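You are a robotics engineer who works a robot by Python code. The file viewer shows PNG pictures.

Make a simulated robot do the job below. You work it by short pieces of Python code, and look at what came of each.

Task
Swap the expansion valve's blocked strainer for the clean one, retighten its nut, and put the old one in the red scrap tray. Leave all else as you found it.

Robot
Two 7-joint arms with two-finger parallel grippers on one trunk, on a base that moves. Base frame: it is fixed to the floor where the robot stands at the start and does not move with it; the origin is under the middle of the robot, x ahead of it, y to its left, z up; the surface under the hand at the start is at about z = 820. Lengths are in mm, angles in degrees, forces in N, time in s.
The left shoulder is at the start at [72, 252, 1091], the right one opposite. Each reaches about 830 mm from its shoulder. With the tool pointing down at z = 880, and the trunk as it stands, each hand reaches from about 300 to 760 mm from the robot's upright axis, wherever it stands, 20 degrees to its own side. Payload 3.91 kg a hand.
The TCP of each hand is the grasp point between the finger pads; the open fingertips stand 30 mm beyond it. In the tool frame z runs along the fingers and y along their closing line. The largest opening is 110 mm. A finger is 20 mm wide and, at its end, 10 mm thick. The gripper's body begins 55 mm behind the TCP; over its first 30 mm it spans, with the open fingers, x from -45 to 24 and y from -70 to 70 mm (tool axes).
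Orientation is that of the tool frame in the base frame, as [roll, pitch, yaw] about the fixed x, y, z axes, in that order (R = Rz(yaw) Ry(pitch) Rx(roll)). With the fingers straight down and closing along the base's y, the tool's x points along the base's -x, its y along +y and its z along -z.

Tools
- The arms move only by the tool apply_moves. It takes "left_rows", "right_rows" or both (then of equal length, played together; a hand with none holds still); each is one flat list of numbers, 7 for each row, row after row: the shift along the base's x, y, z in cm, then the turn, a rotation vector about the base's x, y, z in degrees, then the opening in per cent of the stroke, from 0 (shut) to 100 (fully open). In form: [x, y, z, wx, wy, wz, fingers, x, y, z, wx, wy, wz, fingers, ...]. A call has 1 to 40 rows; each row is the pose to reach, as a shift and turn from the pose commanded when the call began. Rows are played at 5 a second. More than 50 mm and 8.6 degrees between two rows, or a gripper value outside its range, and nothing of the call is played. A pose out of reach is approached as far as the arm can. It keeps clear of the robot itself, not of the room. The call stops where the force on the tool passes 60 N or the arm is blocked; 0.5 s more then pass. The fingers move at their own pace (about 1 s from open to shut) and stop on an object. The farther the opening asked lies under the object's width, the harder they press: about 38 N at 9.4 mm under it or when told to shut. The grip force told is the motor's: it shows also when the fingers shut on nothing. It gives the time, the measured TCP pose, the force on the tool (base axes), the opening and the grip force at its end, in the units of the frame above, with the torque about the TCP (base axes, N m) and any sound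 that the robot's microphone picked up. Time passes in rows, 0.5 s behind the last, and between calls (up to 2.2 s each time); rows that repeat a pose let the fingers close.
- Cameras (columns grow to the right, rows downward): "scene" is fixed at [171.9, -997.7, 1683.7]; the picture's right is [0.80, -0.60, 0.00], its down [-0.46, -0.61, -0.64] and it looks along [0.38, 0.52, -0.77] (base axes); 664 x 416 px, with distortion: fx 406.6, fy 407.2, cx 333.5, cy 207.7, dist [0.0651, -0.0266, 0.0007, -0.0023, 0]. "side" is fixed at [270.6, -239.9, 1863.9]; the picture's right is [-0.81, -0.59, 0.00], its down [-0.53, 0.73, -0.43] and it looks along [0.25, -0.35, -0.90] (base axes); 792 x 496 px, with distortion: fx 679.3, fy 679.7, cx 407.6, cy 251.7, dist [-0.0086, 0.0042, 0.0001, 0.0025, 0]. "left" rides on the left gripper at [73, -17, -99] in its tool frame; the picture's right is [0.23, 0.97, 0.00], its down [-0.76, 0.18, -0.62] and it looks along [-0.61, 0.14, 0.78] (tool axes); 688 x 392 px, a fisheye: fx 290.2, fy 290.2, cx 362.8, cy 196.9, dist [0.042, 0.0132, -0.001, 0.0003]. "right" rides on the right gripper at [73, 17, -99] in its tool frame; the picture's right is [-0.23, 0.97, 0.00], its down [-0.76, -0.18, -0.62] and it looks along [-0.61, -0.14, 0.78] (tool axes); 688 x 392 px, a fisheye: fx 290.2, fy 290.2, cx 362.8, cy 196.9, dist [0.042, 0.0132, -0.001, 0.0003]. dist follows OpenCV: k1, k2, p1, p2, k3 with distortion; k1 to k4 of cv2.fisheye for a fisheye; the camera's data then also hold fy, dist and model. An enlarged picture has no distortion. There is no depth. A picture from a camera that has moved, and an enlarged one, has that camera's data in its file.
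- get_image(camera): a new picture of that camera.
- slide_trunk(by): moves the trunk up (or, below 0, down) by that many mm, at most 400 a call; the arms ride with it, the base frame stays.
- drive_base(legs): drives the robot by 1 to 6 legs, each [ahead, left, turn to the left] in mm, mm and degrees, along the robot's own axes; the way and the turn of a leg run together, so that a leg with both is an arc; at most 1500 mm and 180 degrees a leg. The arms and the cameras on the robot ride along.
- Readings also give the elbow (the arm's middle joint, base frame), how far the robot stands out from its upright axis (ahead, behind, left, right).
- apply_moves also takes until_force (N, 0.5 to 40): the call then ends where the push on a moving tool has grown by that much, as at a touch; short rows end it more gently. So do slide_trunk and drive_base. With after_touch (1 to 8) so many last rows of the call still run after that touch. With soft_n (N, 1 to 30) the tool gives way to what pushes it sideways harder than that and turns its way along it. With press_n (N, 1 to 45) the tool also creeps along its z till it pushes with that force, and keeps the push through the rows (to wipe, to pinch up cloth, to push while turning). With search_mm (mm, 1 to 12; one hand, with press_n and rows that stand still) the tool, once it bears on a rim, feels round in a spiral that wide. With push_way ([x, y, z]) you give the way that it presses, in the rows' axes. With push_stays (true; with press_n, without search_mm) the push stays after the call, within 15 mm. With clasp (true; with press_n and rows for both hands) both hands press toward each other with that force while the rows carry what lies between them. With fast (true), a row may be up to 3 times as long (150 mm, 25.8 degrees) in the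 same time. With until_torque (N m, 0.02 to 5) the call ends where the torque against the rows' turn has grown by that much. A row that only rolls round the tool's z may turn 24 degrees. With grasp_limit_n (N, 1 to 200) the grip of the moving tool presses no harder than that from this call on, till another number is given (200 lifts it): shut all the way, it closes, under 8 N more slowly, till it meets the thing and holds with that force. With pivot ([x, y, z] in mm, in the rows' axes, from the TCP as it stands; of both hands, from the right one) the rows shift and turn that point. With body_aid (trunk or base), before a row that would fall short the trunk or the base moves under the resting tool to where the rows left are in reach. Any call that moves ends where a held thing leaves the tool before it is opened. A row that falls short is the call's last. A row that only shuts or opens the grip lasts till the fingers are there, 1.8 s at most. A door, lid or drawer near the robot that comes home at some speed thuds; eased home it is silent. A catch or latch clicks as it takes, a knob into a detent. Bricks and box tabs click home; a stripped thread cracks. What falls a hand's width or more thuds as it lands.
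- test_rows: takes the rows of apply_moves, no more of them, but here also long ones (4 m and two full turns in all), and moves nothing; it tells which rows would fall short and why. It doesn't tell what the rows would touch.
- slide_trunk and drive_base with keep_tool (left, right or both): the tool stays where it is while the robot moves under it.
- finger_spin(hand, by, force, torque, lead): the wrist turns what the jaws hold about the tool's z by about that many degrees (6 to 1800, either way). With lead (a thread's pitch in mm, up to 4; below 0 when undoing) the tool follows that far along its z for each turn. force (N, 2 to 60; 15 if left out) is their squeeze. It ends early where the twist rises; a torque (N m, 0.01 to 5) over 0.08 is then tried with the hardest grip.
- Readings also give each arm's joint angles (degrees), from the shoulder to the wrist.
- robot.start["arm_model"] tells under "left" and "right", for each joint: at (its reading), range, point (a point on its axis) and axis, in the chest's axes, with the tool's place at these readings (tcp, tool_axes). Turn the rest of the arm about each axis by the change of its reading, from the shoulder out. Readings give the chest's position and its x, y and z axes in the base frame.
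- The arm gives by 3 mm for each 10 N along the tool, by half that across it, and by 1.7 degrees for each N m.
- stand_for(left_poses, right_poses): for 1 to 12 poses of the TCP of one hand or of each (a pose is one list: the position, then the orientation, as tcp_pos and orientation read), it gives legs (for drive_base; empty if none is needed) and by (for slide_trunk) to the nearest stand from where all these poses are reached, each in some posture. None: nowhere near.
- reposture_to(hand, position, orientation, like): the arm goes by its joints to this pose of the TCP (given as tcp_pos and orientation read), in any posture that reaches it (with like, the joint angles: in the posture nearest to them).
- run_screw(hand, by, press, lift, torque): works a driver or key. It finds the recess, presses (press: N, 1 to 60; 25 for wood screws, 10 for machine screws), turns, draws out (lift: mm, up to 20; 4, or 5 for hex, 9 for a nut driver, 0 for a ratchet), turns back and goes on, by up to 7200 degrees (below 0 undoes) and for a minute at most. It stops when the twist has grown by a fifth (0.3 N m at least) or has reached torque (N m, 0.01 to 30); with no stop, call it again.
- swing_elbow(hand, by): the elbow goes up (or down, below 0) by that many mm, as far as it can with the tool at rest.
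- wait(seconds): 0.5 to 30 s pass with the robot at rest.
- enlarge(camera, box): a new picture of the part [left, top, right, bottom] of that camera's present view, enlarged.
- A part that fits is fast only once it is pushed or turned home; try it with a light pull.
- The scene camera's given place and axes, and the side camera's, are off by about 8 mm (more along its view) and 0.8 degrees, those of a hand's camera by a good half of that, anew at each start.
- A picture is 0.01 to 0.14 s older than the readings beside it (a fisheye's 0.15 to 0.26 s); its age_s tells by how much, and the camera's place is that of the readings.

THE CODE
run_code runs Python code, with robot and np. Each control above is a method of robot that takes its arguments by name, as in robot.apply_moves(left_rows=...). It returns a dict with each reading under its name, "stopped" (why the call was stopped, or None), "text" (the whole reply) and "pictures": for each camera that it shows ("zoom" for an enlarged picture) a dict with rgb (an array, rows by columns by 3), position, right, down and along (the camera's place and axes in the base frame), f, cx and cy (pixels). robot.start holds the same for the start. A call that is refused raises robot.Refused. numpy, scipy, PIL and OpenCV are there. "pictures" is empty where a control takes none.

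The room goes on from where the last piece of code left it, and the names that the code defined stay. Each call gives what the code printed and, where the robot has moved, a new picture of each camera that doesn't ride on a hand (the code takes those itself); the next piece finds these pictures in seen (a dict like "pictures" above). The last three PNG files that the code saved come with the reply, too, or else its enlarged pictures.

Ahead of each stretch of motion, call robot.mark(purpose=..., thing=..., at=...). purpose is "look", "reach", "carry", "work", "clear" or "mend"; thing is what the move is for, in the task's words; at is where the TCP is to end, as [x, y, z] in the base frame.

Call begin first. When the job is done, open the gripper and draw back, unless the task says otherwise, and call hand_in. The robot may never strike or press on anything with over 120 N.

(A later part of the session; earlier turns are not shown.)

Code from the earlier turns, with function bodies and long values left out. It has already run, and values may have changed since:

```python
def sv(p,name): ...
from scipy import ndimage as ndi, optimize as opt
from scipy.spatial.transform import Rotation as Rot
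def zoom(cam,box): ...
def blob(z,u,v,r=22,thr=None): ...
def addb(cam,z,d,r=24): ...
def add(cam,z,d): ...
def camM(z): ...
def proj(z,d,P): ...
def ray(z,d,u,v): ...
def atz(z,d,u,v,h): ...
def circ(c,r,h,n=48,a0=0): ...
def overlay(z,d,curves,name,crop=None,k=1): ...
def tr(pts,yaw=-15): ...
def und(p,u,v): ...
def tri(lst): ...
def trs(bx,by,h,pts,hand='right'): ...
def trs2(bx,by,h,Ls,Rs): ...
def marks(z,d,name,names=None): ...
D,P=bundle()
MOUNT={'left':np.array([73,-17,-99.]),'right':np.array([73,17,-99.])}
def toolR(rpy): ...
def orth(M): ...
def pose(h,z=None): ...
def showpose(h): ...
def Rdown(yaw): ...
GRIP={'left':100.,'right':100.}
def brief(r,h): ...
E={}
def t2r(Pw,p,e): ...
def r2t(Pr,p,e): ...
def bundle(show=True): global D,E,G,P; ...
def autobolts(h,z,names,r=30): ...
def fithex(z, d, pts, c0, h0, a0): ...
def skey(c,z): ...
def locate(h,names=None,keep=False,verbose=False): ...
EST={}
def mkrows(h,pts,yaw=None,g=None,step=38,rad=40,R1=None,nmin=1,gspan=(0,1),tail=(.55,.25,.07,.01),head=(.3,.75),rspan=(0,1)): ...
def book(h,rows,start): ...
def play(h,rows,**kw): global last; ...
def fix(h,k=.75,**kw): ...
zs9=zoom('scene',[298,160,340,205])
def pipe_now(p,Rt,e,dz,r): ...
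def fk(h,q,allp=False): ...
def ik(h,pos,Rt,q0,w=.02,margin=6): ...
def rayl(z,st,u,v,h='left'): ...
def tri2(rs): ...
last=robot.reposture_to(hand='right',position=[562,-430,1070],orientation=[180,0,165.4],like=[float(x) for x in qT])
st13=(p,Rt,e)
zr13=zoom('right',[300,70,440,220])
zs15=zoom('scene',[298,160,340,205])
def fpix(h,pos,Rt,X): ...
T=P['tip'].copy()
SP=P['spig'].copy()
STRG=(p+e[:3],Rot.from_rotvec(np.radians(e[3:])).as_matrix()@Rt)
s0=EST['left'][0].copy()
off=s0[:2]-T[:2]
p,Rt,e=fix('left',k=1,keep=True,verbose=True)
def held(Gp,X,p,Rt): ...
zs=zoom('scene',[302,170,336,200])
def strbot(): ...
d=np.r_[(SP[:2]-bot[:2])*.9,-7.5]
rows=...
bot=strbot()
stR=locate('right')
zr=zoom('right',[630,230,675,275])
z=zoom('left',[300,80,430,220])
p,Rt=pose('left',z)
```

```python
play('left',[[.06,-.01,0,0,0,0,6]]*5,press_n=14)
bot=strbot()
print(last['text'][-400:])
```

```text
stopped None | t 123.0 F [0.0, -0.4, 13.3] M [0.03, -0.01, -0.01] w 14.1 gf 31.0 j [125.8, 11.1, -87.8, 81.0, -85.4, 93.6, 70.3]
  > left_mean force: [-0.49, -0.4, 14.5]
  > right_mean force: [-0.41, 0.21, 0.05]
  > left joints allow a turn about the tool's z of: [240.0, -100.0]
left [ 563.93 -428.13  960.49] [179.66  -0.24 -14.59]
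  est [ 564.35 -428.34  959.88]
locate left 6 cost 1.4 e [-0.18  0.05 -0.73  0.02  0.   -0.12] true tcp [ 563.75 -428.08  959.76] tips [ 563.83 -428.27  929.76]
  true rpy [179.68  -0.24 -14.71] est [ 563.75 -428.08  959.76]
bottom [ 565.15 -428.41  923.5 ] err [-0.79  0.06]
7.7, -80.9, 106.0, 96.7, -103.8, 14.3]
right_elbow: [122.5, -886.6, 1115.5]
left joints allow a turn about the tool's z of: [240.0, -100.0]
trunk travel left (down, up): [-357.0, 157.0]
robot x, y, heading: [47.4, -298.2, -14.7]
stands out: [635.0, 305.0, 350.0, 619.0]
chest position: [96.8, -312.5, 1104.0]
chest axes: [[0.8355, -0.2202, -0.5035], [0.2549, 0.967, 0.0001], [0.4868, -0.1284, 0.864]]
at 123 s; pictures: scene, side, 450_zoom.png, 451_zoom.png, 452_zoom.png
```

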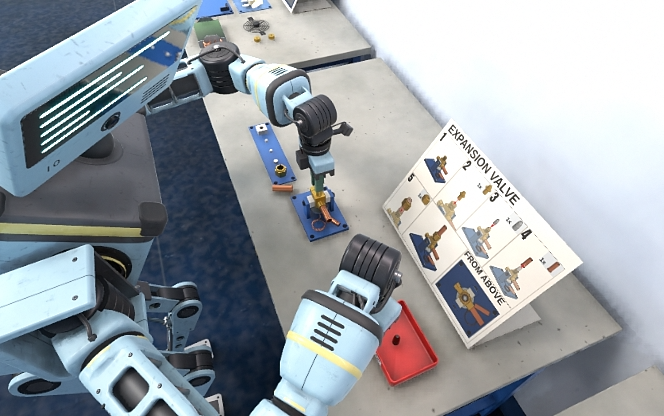

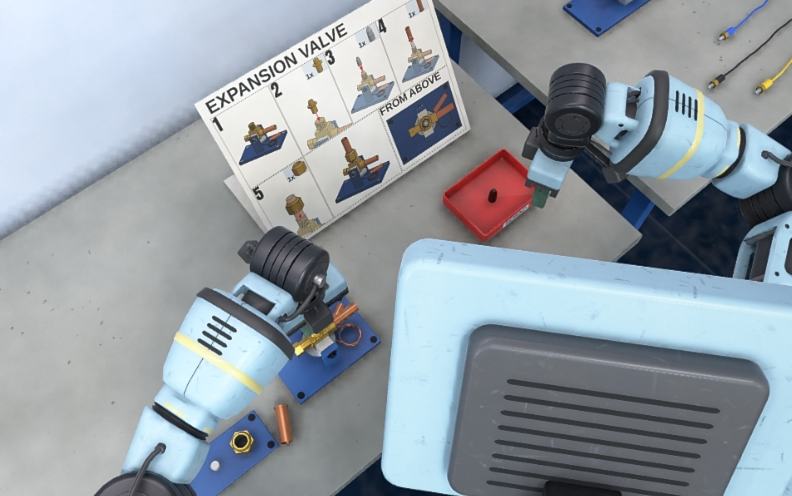

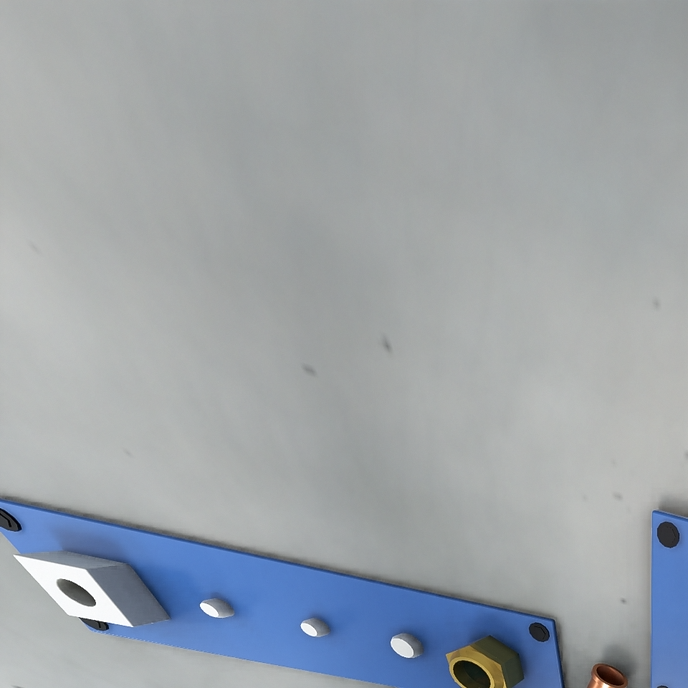

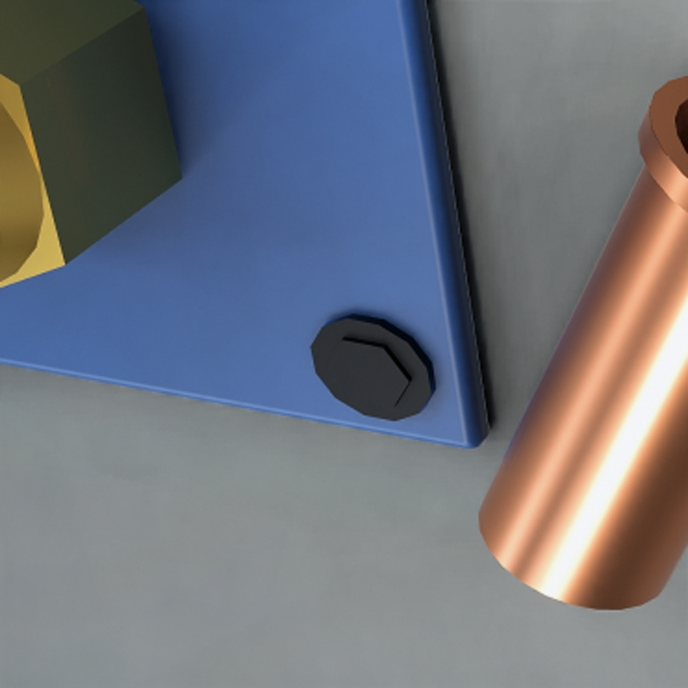

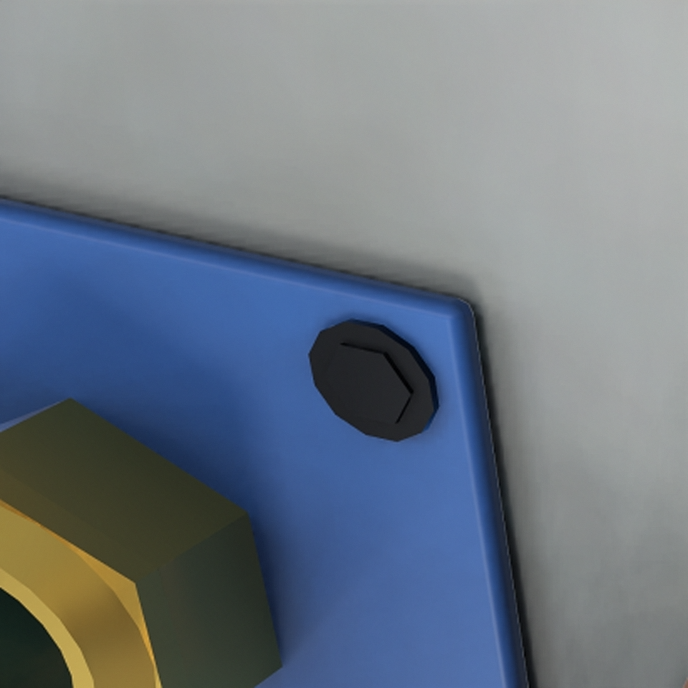

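```python
play('left',[[0,0,.05,0,0,0,6]]+[[0,0,.11,0,0,0,6]]*3)
bot=strbot()
z=zoom('left',[300,80,430,220]); sv(z,'a.png')
```

```text
stopped None | t 123.8 F [-1.6, 0.0, 11.4] M [-0.03, -0.04, 0.03] w 14.1 gf 31.4 j [125.8, 11.1, -87.8, 81.0, -85.3, 93.6, 70.3]
  > left_mean force: [-0.67, -0.51, 11.7]
  > right_mean force: [0.1, -0.78, 0.02]
  > left joints allow a turn about the tool's z of: [240.0, -100.0]
left [ 563.91 -428.12  960.51] [179.66  -0.23 -14.6 ]
  est [ 563.75 -428.08  960.86]
locate left 6 cost 1.3 e [-0.15  0.05 -0.74  0.01 -0.   -0.12] true tcp [ 563.76 -428.07  959.77] tips [ 563.84 -428.26  929.77]
  true rpy [179.68  -0.23 -14.71] est [ 563.76 -428.07  959.77]
bottom [ 565.15 -428.4   923.5 ] err [-0.78  0.07]
at 124 s; pictures: scene, side, a.png
```

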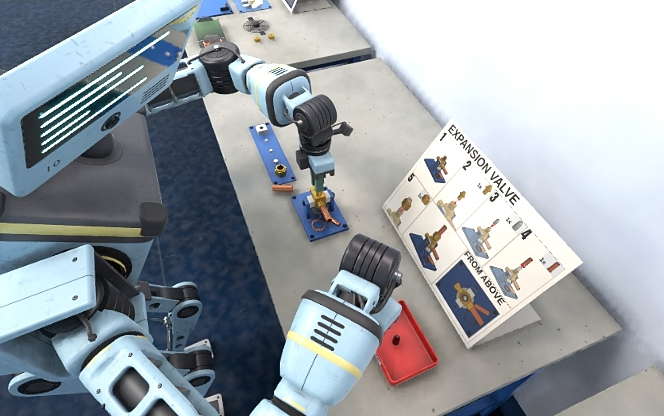

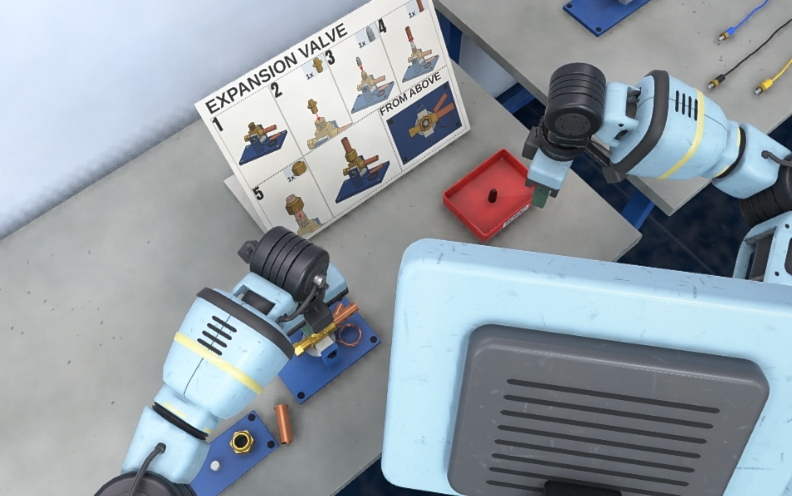

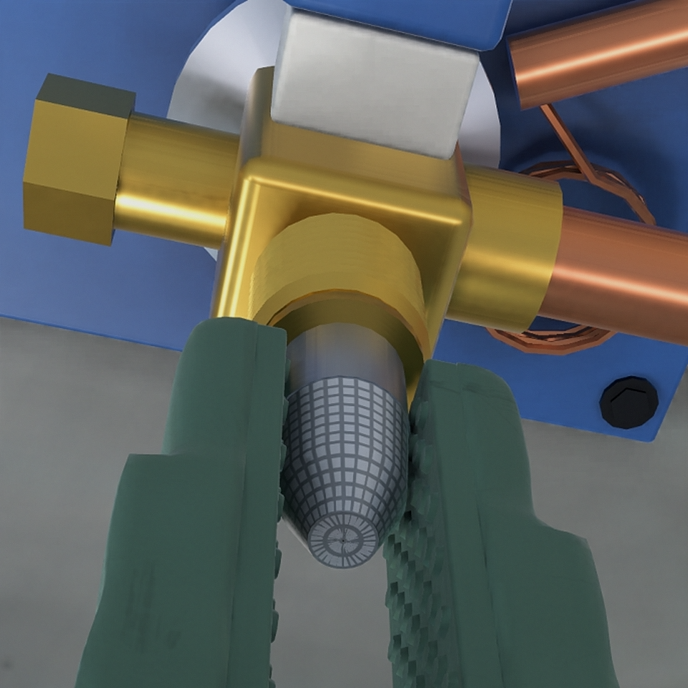

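```python
play('left',[[0,0,.2,0,0,0,6],[0,0,.4,0,0,0,6]]+[[0,0,.54,0,0,0,6]]*3)
bot=strbot()
z=zoom('left',[300,80,430,220]); sv(z,'a.png')
```

```text
stopped None | t 124.9 F [0.6, -0.6, 2.4] M [-0.06, 0.02, -0.04] w 14.1 gf 31.3 j [125.8, 11.0, -87.8, 80.8, -85.2, 93.9, 70.2]
  > left_mean force: [0.72, -0.89, 2.19]
  > right_mean force: [0.33, -0.52, -0.18]
  > left joints allow a turn about the tool's z of: [240.0, -100.0]
left [ 563.2  -426.82  959.82] [179.83  -0.18 -14.67]
  est [ 563.76 -428.07  965.17]
locate left 6 cost 2.2 e [ 1.02 -0.97  0.    0.02 -0.01 -0.06] true tcp [ 564.23 -427.79  959.82] tips [ 564.3  -427.89  929.82]
  true rpy [179.85  -0.19 -14.73] est [ 564.23 -427.79  959.82]
bottom [ 565.62 -428.01  923.56] err [-0.32  0.46]
at 125 s; pictures: scene, side, a.png
```

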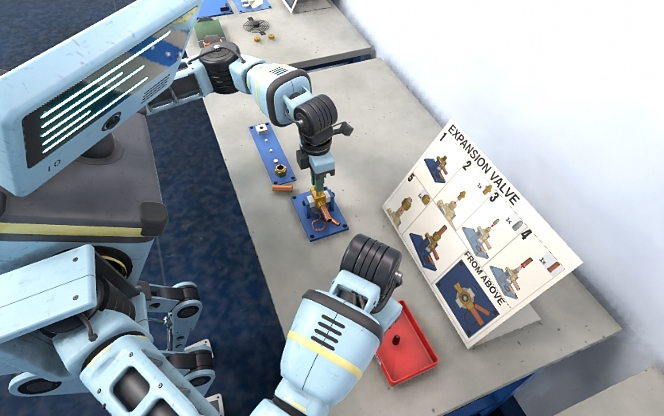

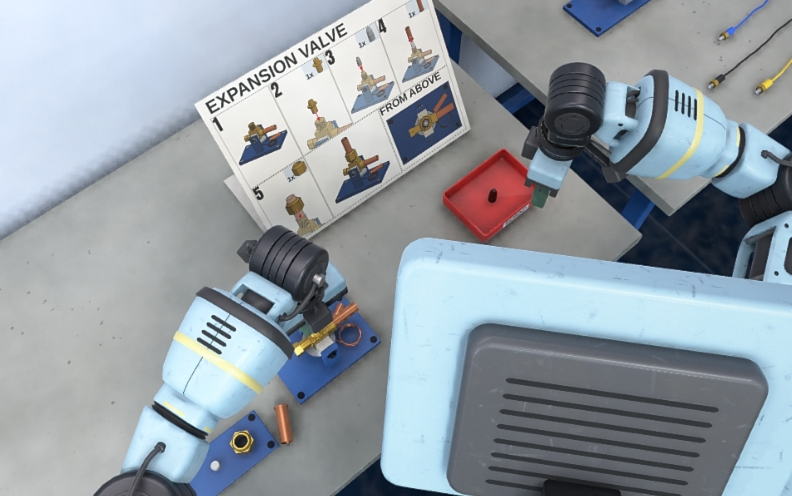

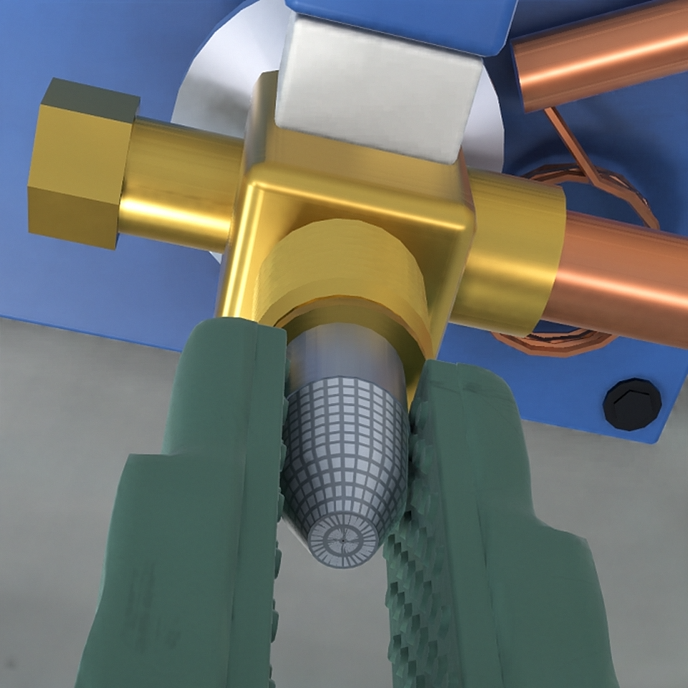

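```python
play('left',[[0,-.02,.15,0,0,0,6]]+[[0,-.03,.26,0,0,0,6]]*3)
bot=strbot()
z=zoom('left',[300,80,430,220]); sv(z,'a.png')
```

```text
stopped None | t 125.8 F [0.3, -0.1, 0.0] M [0.03, -0.02, 0.01] w 14.1 gf 31.6 j [126.0, 11.0, -87.7, 80.7, -85.1, 94.1, 70.1]
  > left_mean force: [-0.09, 0.06, 0.24]
  > right_mean force: [0.16, 0.32, 0.43]
  > left joints allow a turn about the tool's z of: [240.0, -100.0]
left [ 564.9 -427.3  962.3] [179.96  -0.09 -14.56]
  est [ 564.23 -428.09  962.42]
locate left 6 cost 3.0 e [-0.43 -0.2  -1.44  0.01  0.04 -0.11] true tcp [ 564.47 -427.5   960.86] tips [ 564.49 -427.53  930.86]
  true rpy [179.96  -0.05 -14.68] est [ 564.47 -427.5   960.86]
bottom [ 565.79 -427.64  924.59] err [-0.14  0.83]
at 126 s; pictures: scene, side, a.png
```

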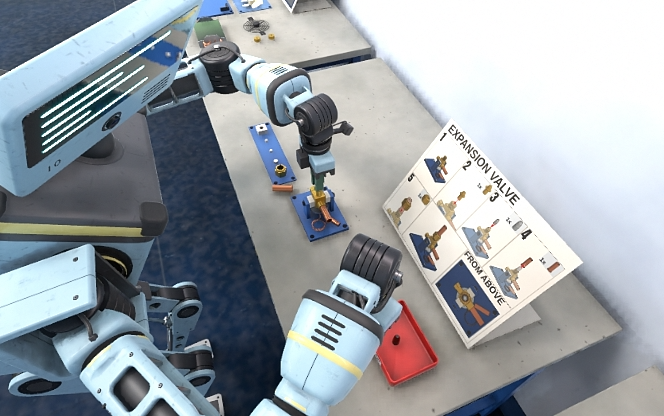

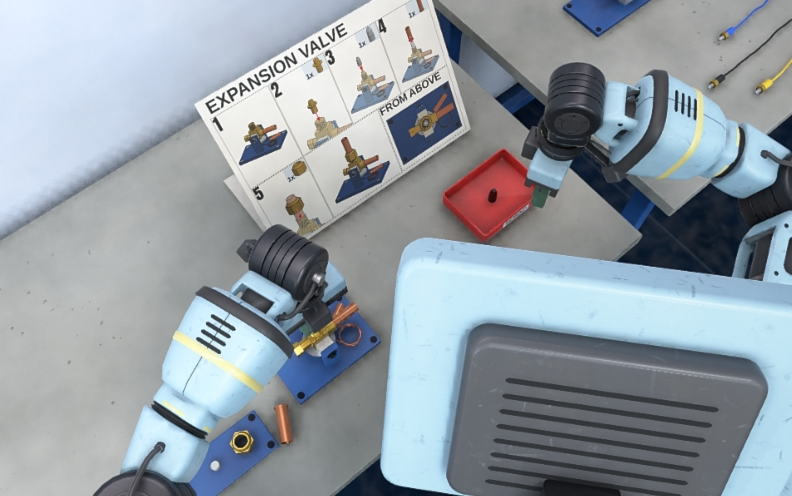

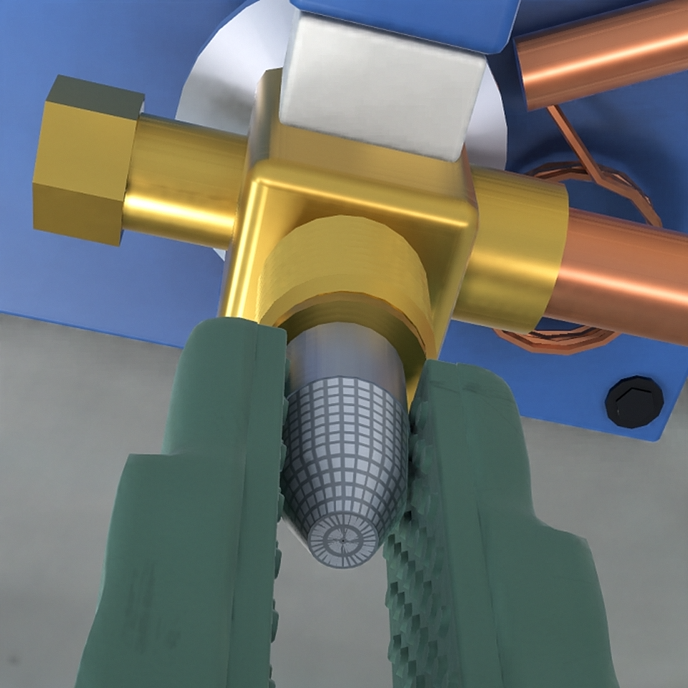

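```python
def darkmid(z,rows_,u0,u1,thr):
    out=[]
    g=z['rgb'].astype(float).max(2)
    for v in rows_:
        r_=g[v,u0:u1]; idx=np.where(r_<thr)[0]; a,b=idx[0],idx[-1]
        ua=a-(thr-r_[a])/(r_[a-1]-r_[a]); ub=b+(thr-r_[b])/(r_[b+1]-r_[b]); out.append((u0+(ua+ub)/2,v,ub-ua))
    return np.array(out)
m=darkmid(zs9,range(180,262,10),280,366,125)
print('dot',blob(zs15,325,234,8,thr=255) if False else None)
g=zs15['rgb'].astype(float)[226:243,316:335,0]; w_=np.clip(170-g,0,None); c=ndi.center_of_mass(w_); dot=np.array([c[1]+316,c[0]+226]); print(dot,proj(zs15,D['scene'],SP))
ax=proj(zs9,D['scene'],[SP+[0,0,h] for h in (25,-10)])+(dot-proj(zs15,D['scene'],SP)[0])
sc_=zs9['f']/np.linalg.norm(SP-zs9['position'])
print(np.round([(u-np.interp(v,ax[:,1],ax[:,0]))/sc_ for u,v,w in m],2),np.round(m[:,2]/sc_,1))
p,Rt,e=st13; e=E[skey('right',zr13)]
overlay(zr13,D['right'],[t2r(c,p,e) for c in (circ(SP,3.4,954.6),circ(SP,7.6,923.7),circ(SP,10,923.7),circ(SP,7.6,934.7))],'a.png',(200,200,450,580),3)
overlay(zs9,D['scene'],[circ(SP,3.4,954.6),circ(SP,7.6,923.7),circ(SP,10,923.7)],'b.png',(260,150,390,340),5)
```

```text
dot None
[324.7444811  233.89698046] [[325.03399236 234.24788951]]
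[-0.22 -0.29 -0.18 -0.21 -0.19 -0.2  -0.22 -0.21 -0.17] [ 7.8 11.2 13.1 13.7 14.  15.  15.  14.9 14.8]
at 126 s; pictures: a.png, b.png
```

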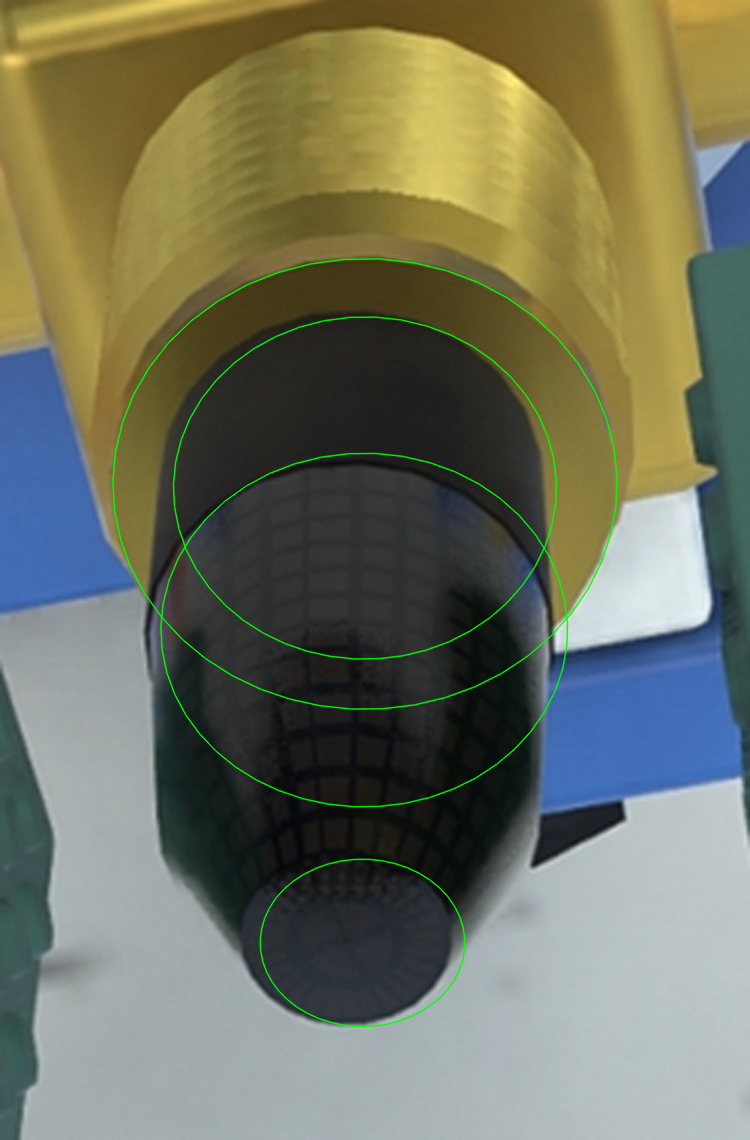

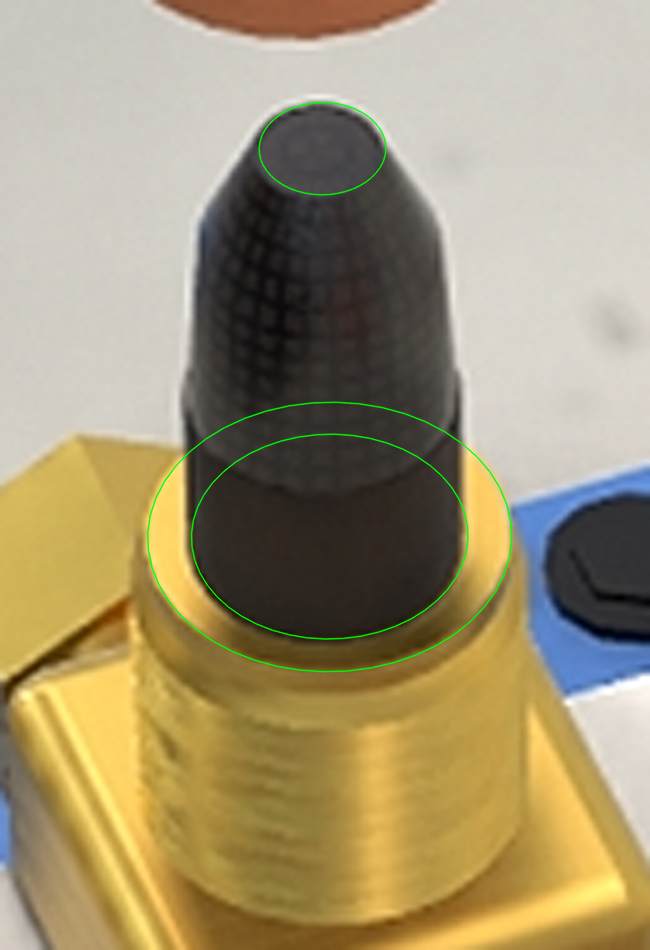

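```python
play('left',[[.01,-.08,0,0,0,0,6]]+[[.01,-.08,-.1*k,0,0,0,6] for k in range(1,9)],until_force=5)
bot=strbot()
sv(zoom('left',[300,80,430,220]),'a.png')
# the lying pipe once more
zd16=zoom('side',[255,395,315,455]); sv(zd16,'b.png')
zs16=zoom('scene',[266,176,300,200]); sv(zs16,'c.png')
```

```text
stopped stopped in row 8 (left hand): the force on the tool changed by as much as was asked; the commanded pose now lies on the row's line, as far along as the tool got | t 127.9 F [-0.4, -0.6, 0.0] M [0.0, 0.04, -0.04] w 14.1 gf 30.8 j [125.8, 10.8, -87.8, 80.6, -85.2, 94.0, 70.1]
  > left joints allow a turn about the tool's z of: [240.0, -100.0]
  > stopped in row 8 (left hand): the force on the tool changed by as much as was asked; the commanded pose now lies on the row's line, as far along as the tool got
left [ 562.89 -428.67  960.29] [179.96  -0.02 -14.64]
  est [ 562.89 -428.67  960.29]
locate left 6 cost 2.6 e [ 1.44 -0.23 -0.51  0.   -0.05 -0.09] true tcp [ 564.33 -428.9   959.77] tips [ 564.36 -428.92  929.77]
  true rpy [179.98  -0.07 -14.73] est [ 564.33 -428.9   959.77]
bottom [ 565.67 -429.03  923.51] err [-0.27 -0.56]
at 128 s; pictures: scene, side, a.png, b.png, c.png
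```

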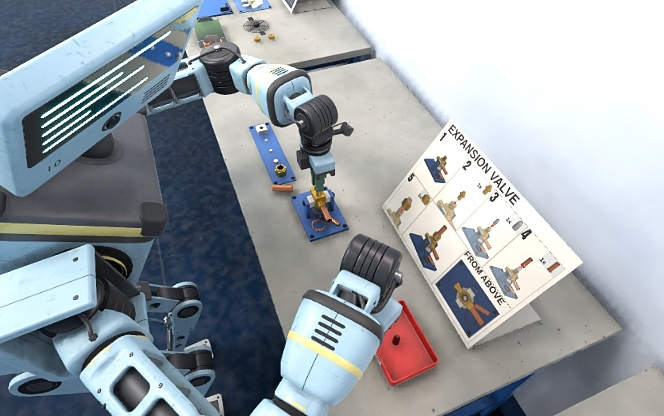

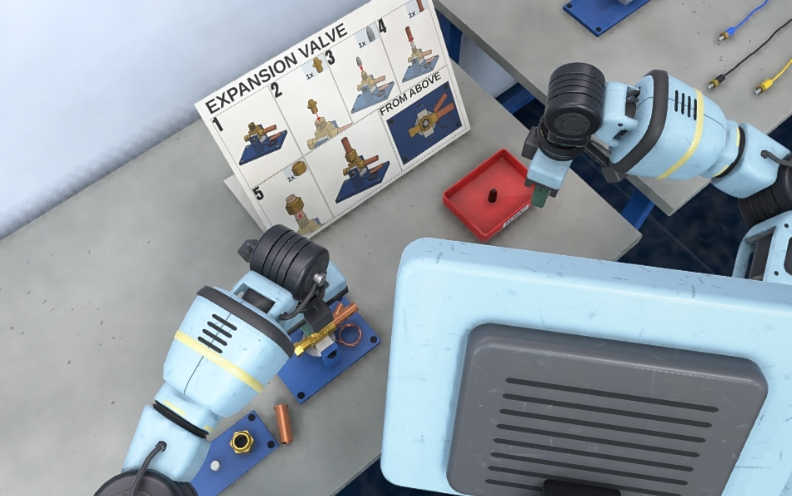

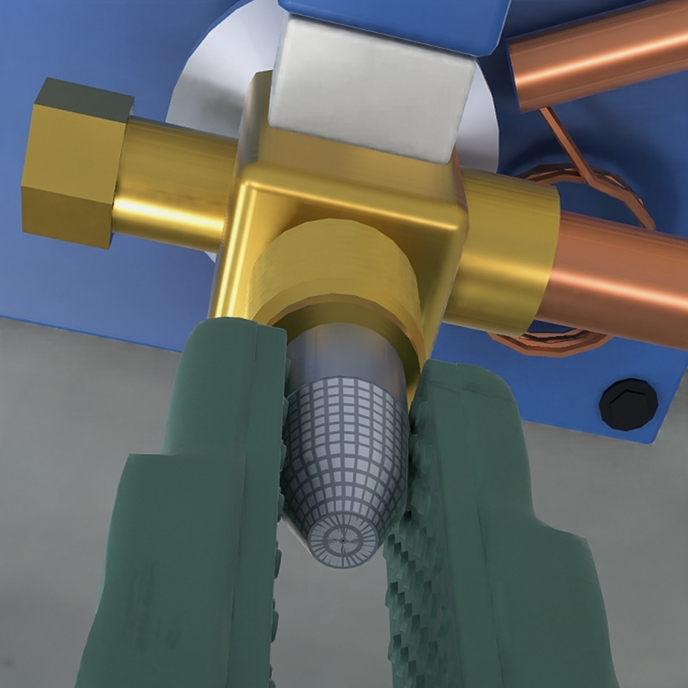

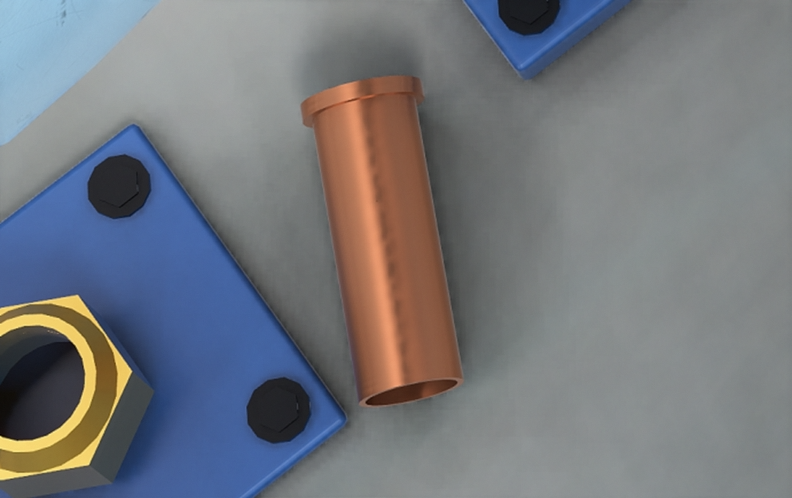

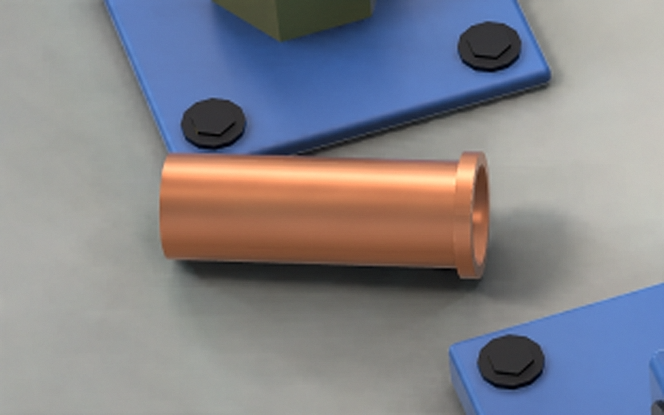

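```python
PF,r1=tri2([ray(zs16,D['scene'],480,215),ray(zd16,D['side'],361.5,93)])
PO,r2=tri2([ray(zs16,D['scene'],168.5,206.5),ray(zd16,D['side'],411,391.5)])
print(PF,r1,PO,r2,np.linalg.norm(PF-PO))
def ring(c,a,r,n=48):
    a=a/np.linalg.norm(a); b=np.cross(a,[.3,.2,1.]); b/=np.linalg.norm(b); c2=np.cross(a,b); t=np.linspace(0,2*np.pi,n+1)
    return c+r*(np.outer(np.cos(t),b)+np.outer(np.sin(t),c2))
U=(PF-PO)/np.linalg.norm(PF-PO); print(U,np.degrees(np.arctan2(U[1],U[0])))
p,Rt,e=locate('left'); z=zoom('left',[120,60,260,170])
overlay(z,D['left'],[t2r(c,p,e) for c in (ring(PF,U,11),ring(PO,U,9.45))],'a.png',None,1.5)
uh=np.r_[U[:2],0]/np.linalg.norm(U[:2]); al=np.radians(50); Z=np.array([0,0,1.])
zt=-np.cos(al)*Z+np.sin(al)*uh; xt=np.cos(al)*uh+np.sin(al)*Z; RP=np.c_[xt,np.cross(zt,xt),zt]
tipc=PF-23*U; TP=tipc-30*zt; print('grasp tcp',TP)
qn=np.array(last['left_joint angles']); q1,er=ik('left',TP,RP,qn); print(np.round(q1),er,np.round(fk('left',q1,True)[2][3:6]))
def upright(RPk,Uk,psi):
    ax=np.cross(Uk,-Z); ang=np.arctan2(np.linalg.norm(ax),Uk@-Z)
    return Rot.from_euler('z',psi,degrees=True).as_matrix()@Rot.from_rotvec(ax/np.linalg.norm(ax)*ang).as_matrix()
def tposes(h,lst):
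    p0,R0_=EST[h]; rows=[]
    for a,b in lst: rows+=list((a-p0)/10)+list(np.degrees(Rot.from_matrix(b@R0_.T).as_rotvec()))+[GRIP[h]]
    return robot.test_rows(**{h+'_rows':[float(x) for x in rows]})['text']
for psi in (40,55,70,85,100,115):
    Q=upright(RP,U,psi); tcp=np.r_[SP[:2],923.6]+Q@(TP-PF)
    q2,er=ik('left',tcp+[0,0,45],Q@RP,qn); print(psi,np.round(tcp),np.round(q2),round(er,1),np.round(np.degrees(Rot.from_matrix(Q).magnitude())))
    print('   ',tposes('left',[(EST['left'][0]+[0,0,50],EST['left'][1]),(TP+[0,0,100],RP),(TP,RP),(TP+[0,0,100],RP),(tcp+[0,0,70],Q@RP),(tcp,Q@RP)])[:200])
```

```text
[ 553.39490837 -316.89988047  829.93629254] [0.04, 0.04] [ 511.29084924 -281.17770065  827.77660218] [0.13, 0.13] 55.25839473386745
[ 0.76194865 -0.64645707  0.03908348] -40.312140754139385
locate left 6 cost 2.5 e [ 1.44 -0.24 -0.5   0.01 -0.05 -0.09] true tcp [ 564.33 -428.92  959.78] tips [ 564.36 -428.94  929.78]
grasp tcp [ 518.34610444 -287.16356282  848.32100079]
[  67.   48.  -58.  138. -158.   72.   50.] 5.089636875892596 [[ 389.  109.  909.]
 [ 414.   10.  920.]
 [ 413. -192.  975.]]
40 [ 586. -429.  969.] [ 140.   -9. -141.   33.   -5.  109.   46.] 11.7 99.0
    left hand would fall short: row 5, 6 (row 5: joint 6 at its end (1 is at the shoulder); short by 9.0 mm and 4.0 degrees; no clear posture reaches the last pose from here; it does with the base 100.0 m
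55 [ 585. -423.  969.] [126.   4. -90.  41. -46. 109.  76.] 0.0 104.0
    every row is in reach
70 [ 583. -418.  969.] [120.  13. -76.  57. -55. 100.  96.] 0.0 111.0
    every row is in reach
85 [ 580. -414.  969.] [119.  21. -77.  71. -55.  87. 112.] 0.0 119.0
    every row is in reach
100 [ 576. -411.  969.] [120.  28. -79.  83. -59.  74. 128.] 0.0 127.0
    every row is in reach
115 [ 571. -409.  969.] [121.  33. -80.  94. -67.  63. 148.] 0.0 136.0
    every row is in reach
at 128 s; pictures: scene, side, a.png
```

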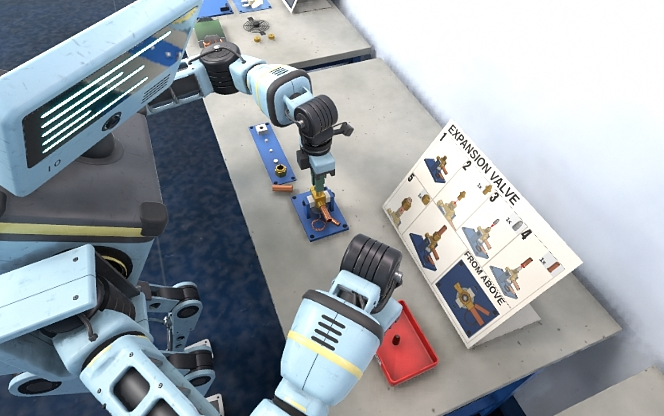

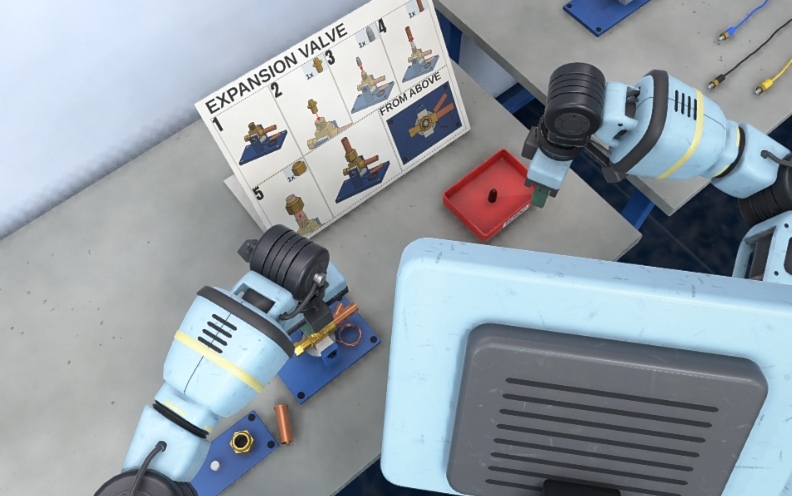

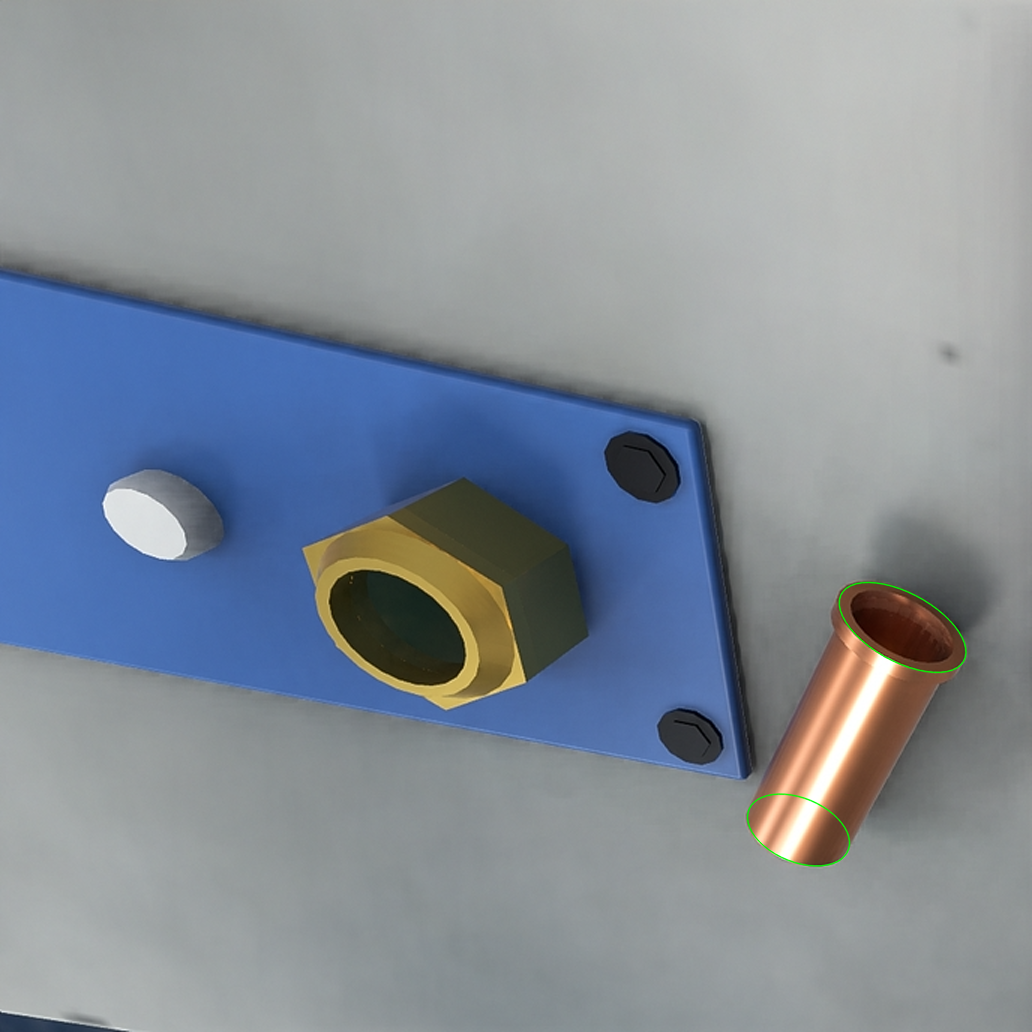

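```python
PF[2]=829.75; PO[2]=828.1; U=(PF-PO)/np.linalg.norm(PF-PO)
al=np.radians(47)
zt=-np.cos(al)*Z+np.sin(al)*uh; xt=np.cos(al)*uh+np.sin(al)*Z; RP=np.c_[xt,np.cross(zt,xt),zt]
tipc=PF-23*U; TP=tipc-30*zt
robot.mark(purpose='clear',thing='clean strainer',at=[564,-429,1010])
play('left',[[0,0,0,0,0,0,24]])
robot.mark(purpose='mend',thing='inlet pipe over the strainer',at=[float(x) for x in TP])
s0=EST['left'][0].copy()
rows=mkrows('left',[s0+[0,0,75],TP+[0,0,150],TP+[0,0,32]],R1=RP,g=24.5,rad=[35,70],step=26,rspan=(.17,.85))
R0_=EST['left'][1]
for r_ in rows[::2]:
    Rr=Rot.from_rotvec(np.radians(r_[3:6])).as_matrix()@R0_; a=s0+r_[:3]*10; print(np.round(a+30*Rr[:,2]),np.round(a+Rr@MOUNT['left']))
t=robot.test_rows(left_rows=[float(x) for x in rows.ravel()])['text']; print(t)
assert t.startswith('every')
play('left',rows)
p,Rt,e=fix('left',k=1,verbose=True); print('target',TP,np.round(Rot.from_matrix(RP).as_euler('xyz',degrees=True),2),last['left_elbow'])
z=zoom('left',[280,90,450,290]); overlay(z,D['left'],[t2r(c,p,e) for c in (ring(PF,U,11),ring(PO,U,9.45))],'a.png',None,1.5)
zs17=zoom('scene',[298,160,340,205]); overlay(zs17,D['scene'],[circ(SP,3.4,954.6),circ(SP,7.6,923.7)],'b.png',None,1.5)
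```

```text
stopped None | t 128.7 F [0.7, 0.0, 0.0] M [0.0, -0.03, -0.03] w 26.1 gf 0.1 j [125.8, 10.8, -87.8, 80.6, -85.2, 94.0, 70.1]
  > left_mean force: [0.12, -0.39, 0.01]
  > right_mean force: [0.16, -0.1, -0.31]
  > left joints allow a turn about the tool's z of: [240.0, -100.0]
left [ 562.96 -428.69  960.2 ] [179.96  -0.01 -14.63]
  est [ 564.33 -428.9   959.77]
[ 564. -429.  938.] [ 639. -431. 1067.]
[ 564. -427.  983.] [ 639. -429. 1112.]
[ 556. -389.  995.] [ 606. -384. 1135.]
[ 545. -345.  983.] [ 570. -331. 1130.]
[ 537. -310.  955.] [ 537. -284. 1102.]
[ 536. -302.  910.] [ 514. -261. 1051.]
[ 536. -302.  870.] [ 513. -260. 1011.]
[ 536. -302.  861.] [ 513. -260. 1003.]
every row is in reach
stopped None | t 132.0 F [0.9, 0.6, -0.3] M [0.03, -0.01, 0.0] w 26.1 gf 0.0 j [109.3, 52.1, -97.1, 139.7, -151.5, 67.3, 74.5]
  > left joints allow a turn about the tool's z of: [290.0, -160.0]
left [ 518.33 -288.65  881.89] [-179.91  -47.03  -40.5 ]
  est [ 519.13 -287.83  881.52]
   vNL area 1.03 d [6.4 1.9]
   vNR area 1.12 d [-5.1  1.9]
   vFL area 1.06 d [ 7.9 13.4]
   sFR area 1.0 d [15.8  2. ]
locate left 4 cost 3.1 e [ 0.13  1.06  1.35 -0.03 -0.08 -0.04] true tcp [ 518.45 -287.6   883.23] tips [ 535.2  -301.84  862.82]
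  true rpy [-179.86  -47.11  -40.58] est [ 518.45 -287.6   883.23]
target [ 519.13411287 -287.83212969  849.52295885] [180.   -47.   -40.31] [456.8, 106.6, 1045.2]
at 132 s; pictures: scene, side, a.png, b.png
```

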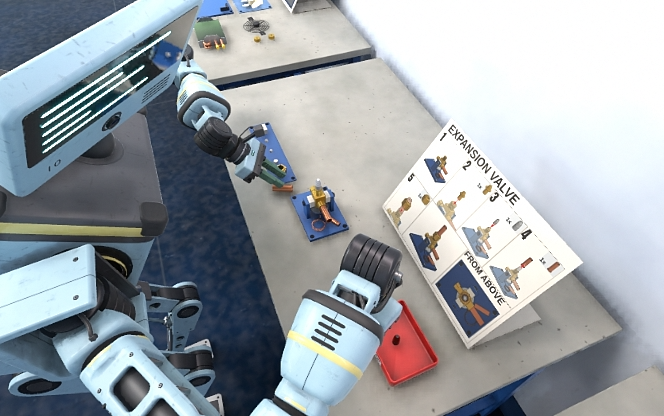

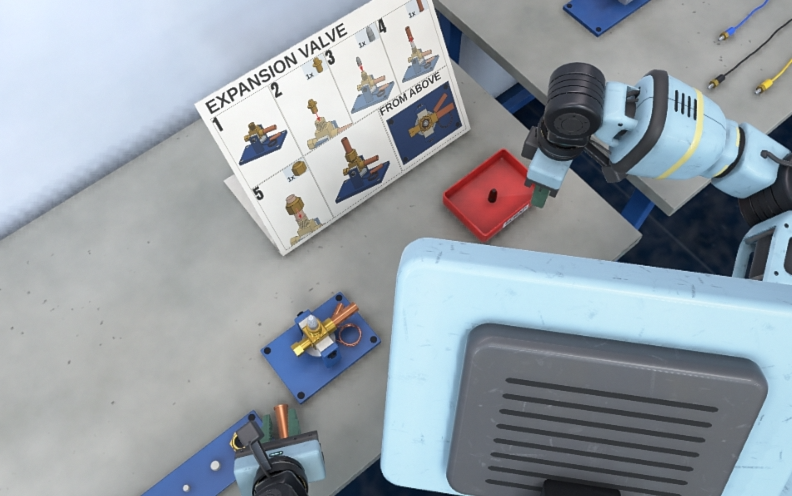

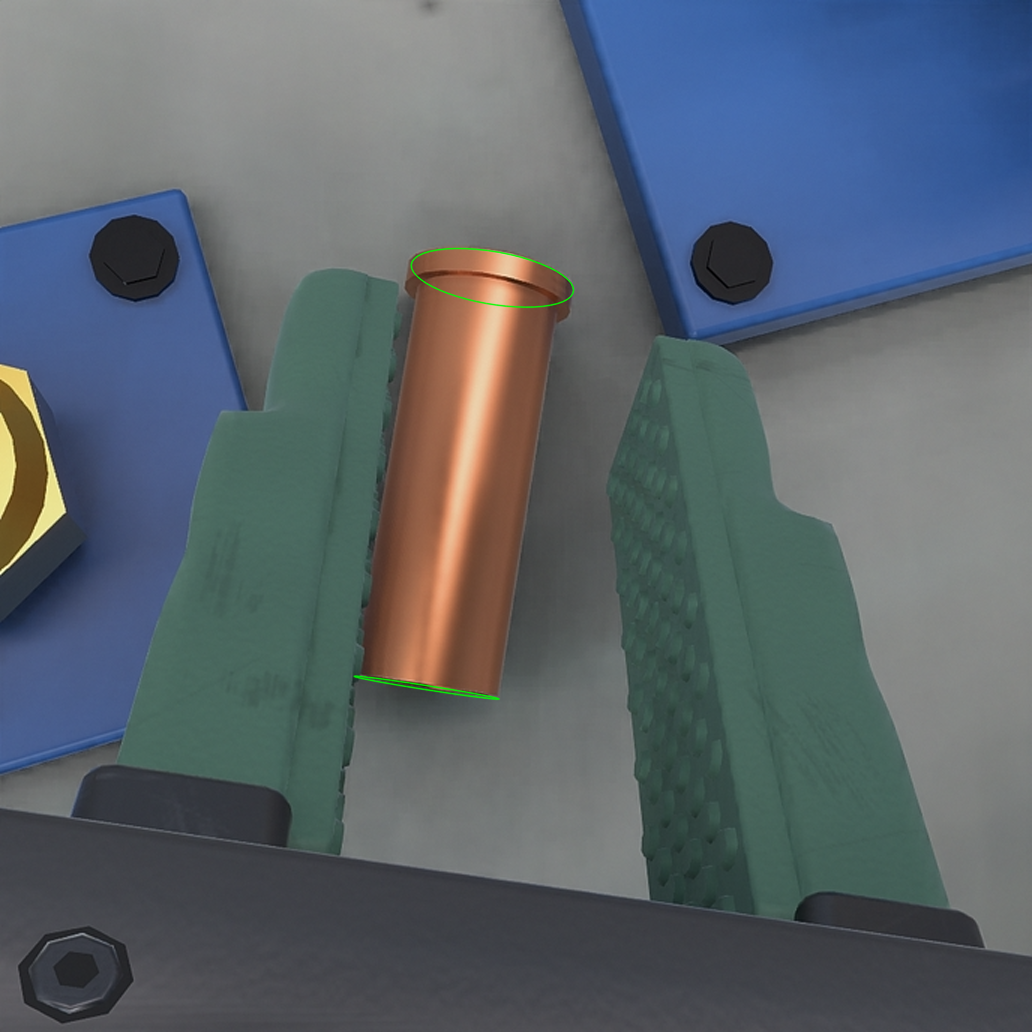

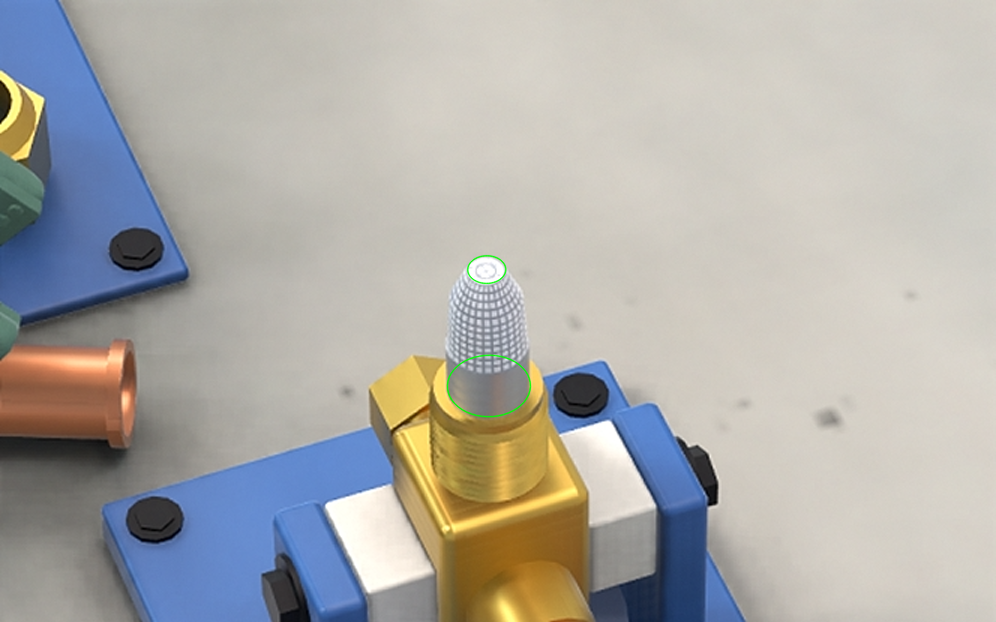

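```python
EST['left']=(np.array([518.7,-287.7,882.4]),EST['left'][1])
rows=mkrows('left',[TP],step=5,tail=(.5,.15,.02))
t=robot.test_rows(left_rows=[float(x) for x in rows.ravel()])['text']; print(t); assert t.startswith('every')
play('left',rows,until_force=4)
p,Rt,e=fix('left',k=1,verbose=True); print('tip target',tipc)
z=zoom('left',[280,90,450,290]); overlay(z,D['left'],[t2r(c,p,e) for c in (ring(PF,U,11),ring(PO,U,9.45))],'a.png',None,1.5)
sv(zoom('scene',[235,150,305,205]),'b.png')
```

```text
every row is in reach
stopped None | t 134.3 F [0.0, 0.1, 0.4] M [0.01, 0.01, -0.01] w 26.1 gf 0.0 j [105.6, 51.6, -100.0, 137.4, -158.0, 65.0, 76.1]
  > left joints allow a turn about the tool's z of: [270.0, -160.0]
left [ 518.83 -287.48  849.6 ] [-179.85  -47.1   -40.49]
  est [ 519.13 -287.83  849.52]
   vNL area 1.08 d [ 15.7 -11.1]
   vNR area 1.2 d [ 16.1 -10.1]
   sFR area 1.05 d [ 8.4 -9.6]
locate left 3 cost 1.3 e [ 0.06  0.64 -0.96  0.07 -0.01 -0.04] true tcp [ 518.89 -286.84  848.65] tips [ 535.65 -301.03  828.21]
  true rpy [-179.76  -47.06  -40.59] est [ 518.89 -286.84  848.65]
tip target [ 535.86451467 -302.0266381   829.06300805]
at 134 s; pictures: scene, side, a.png, b.png
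```

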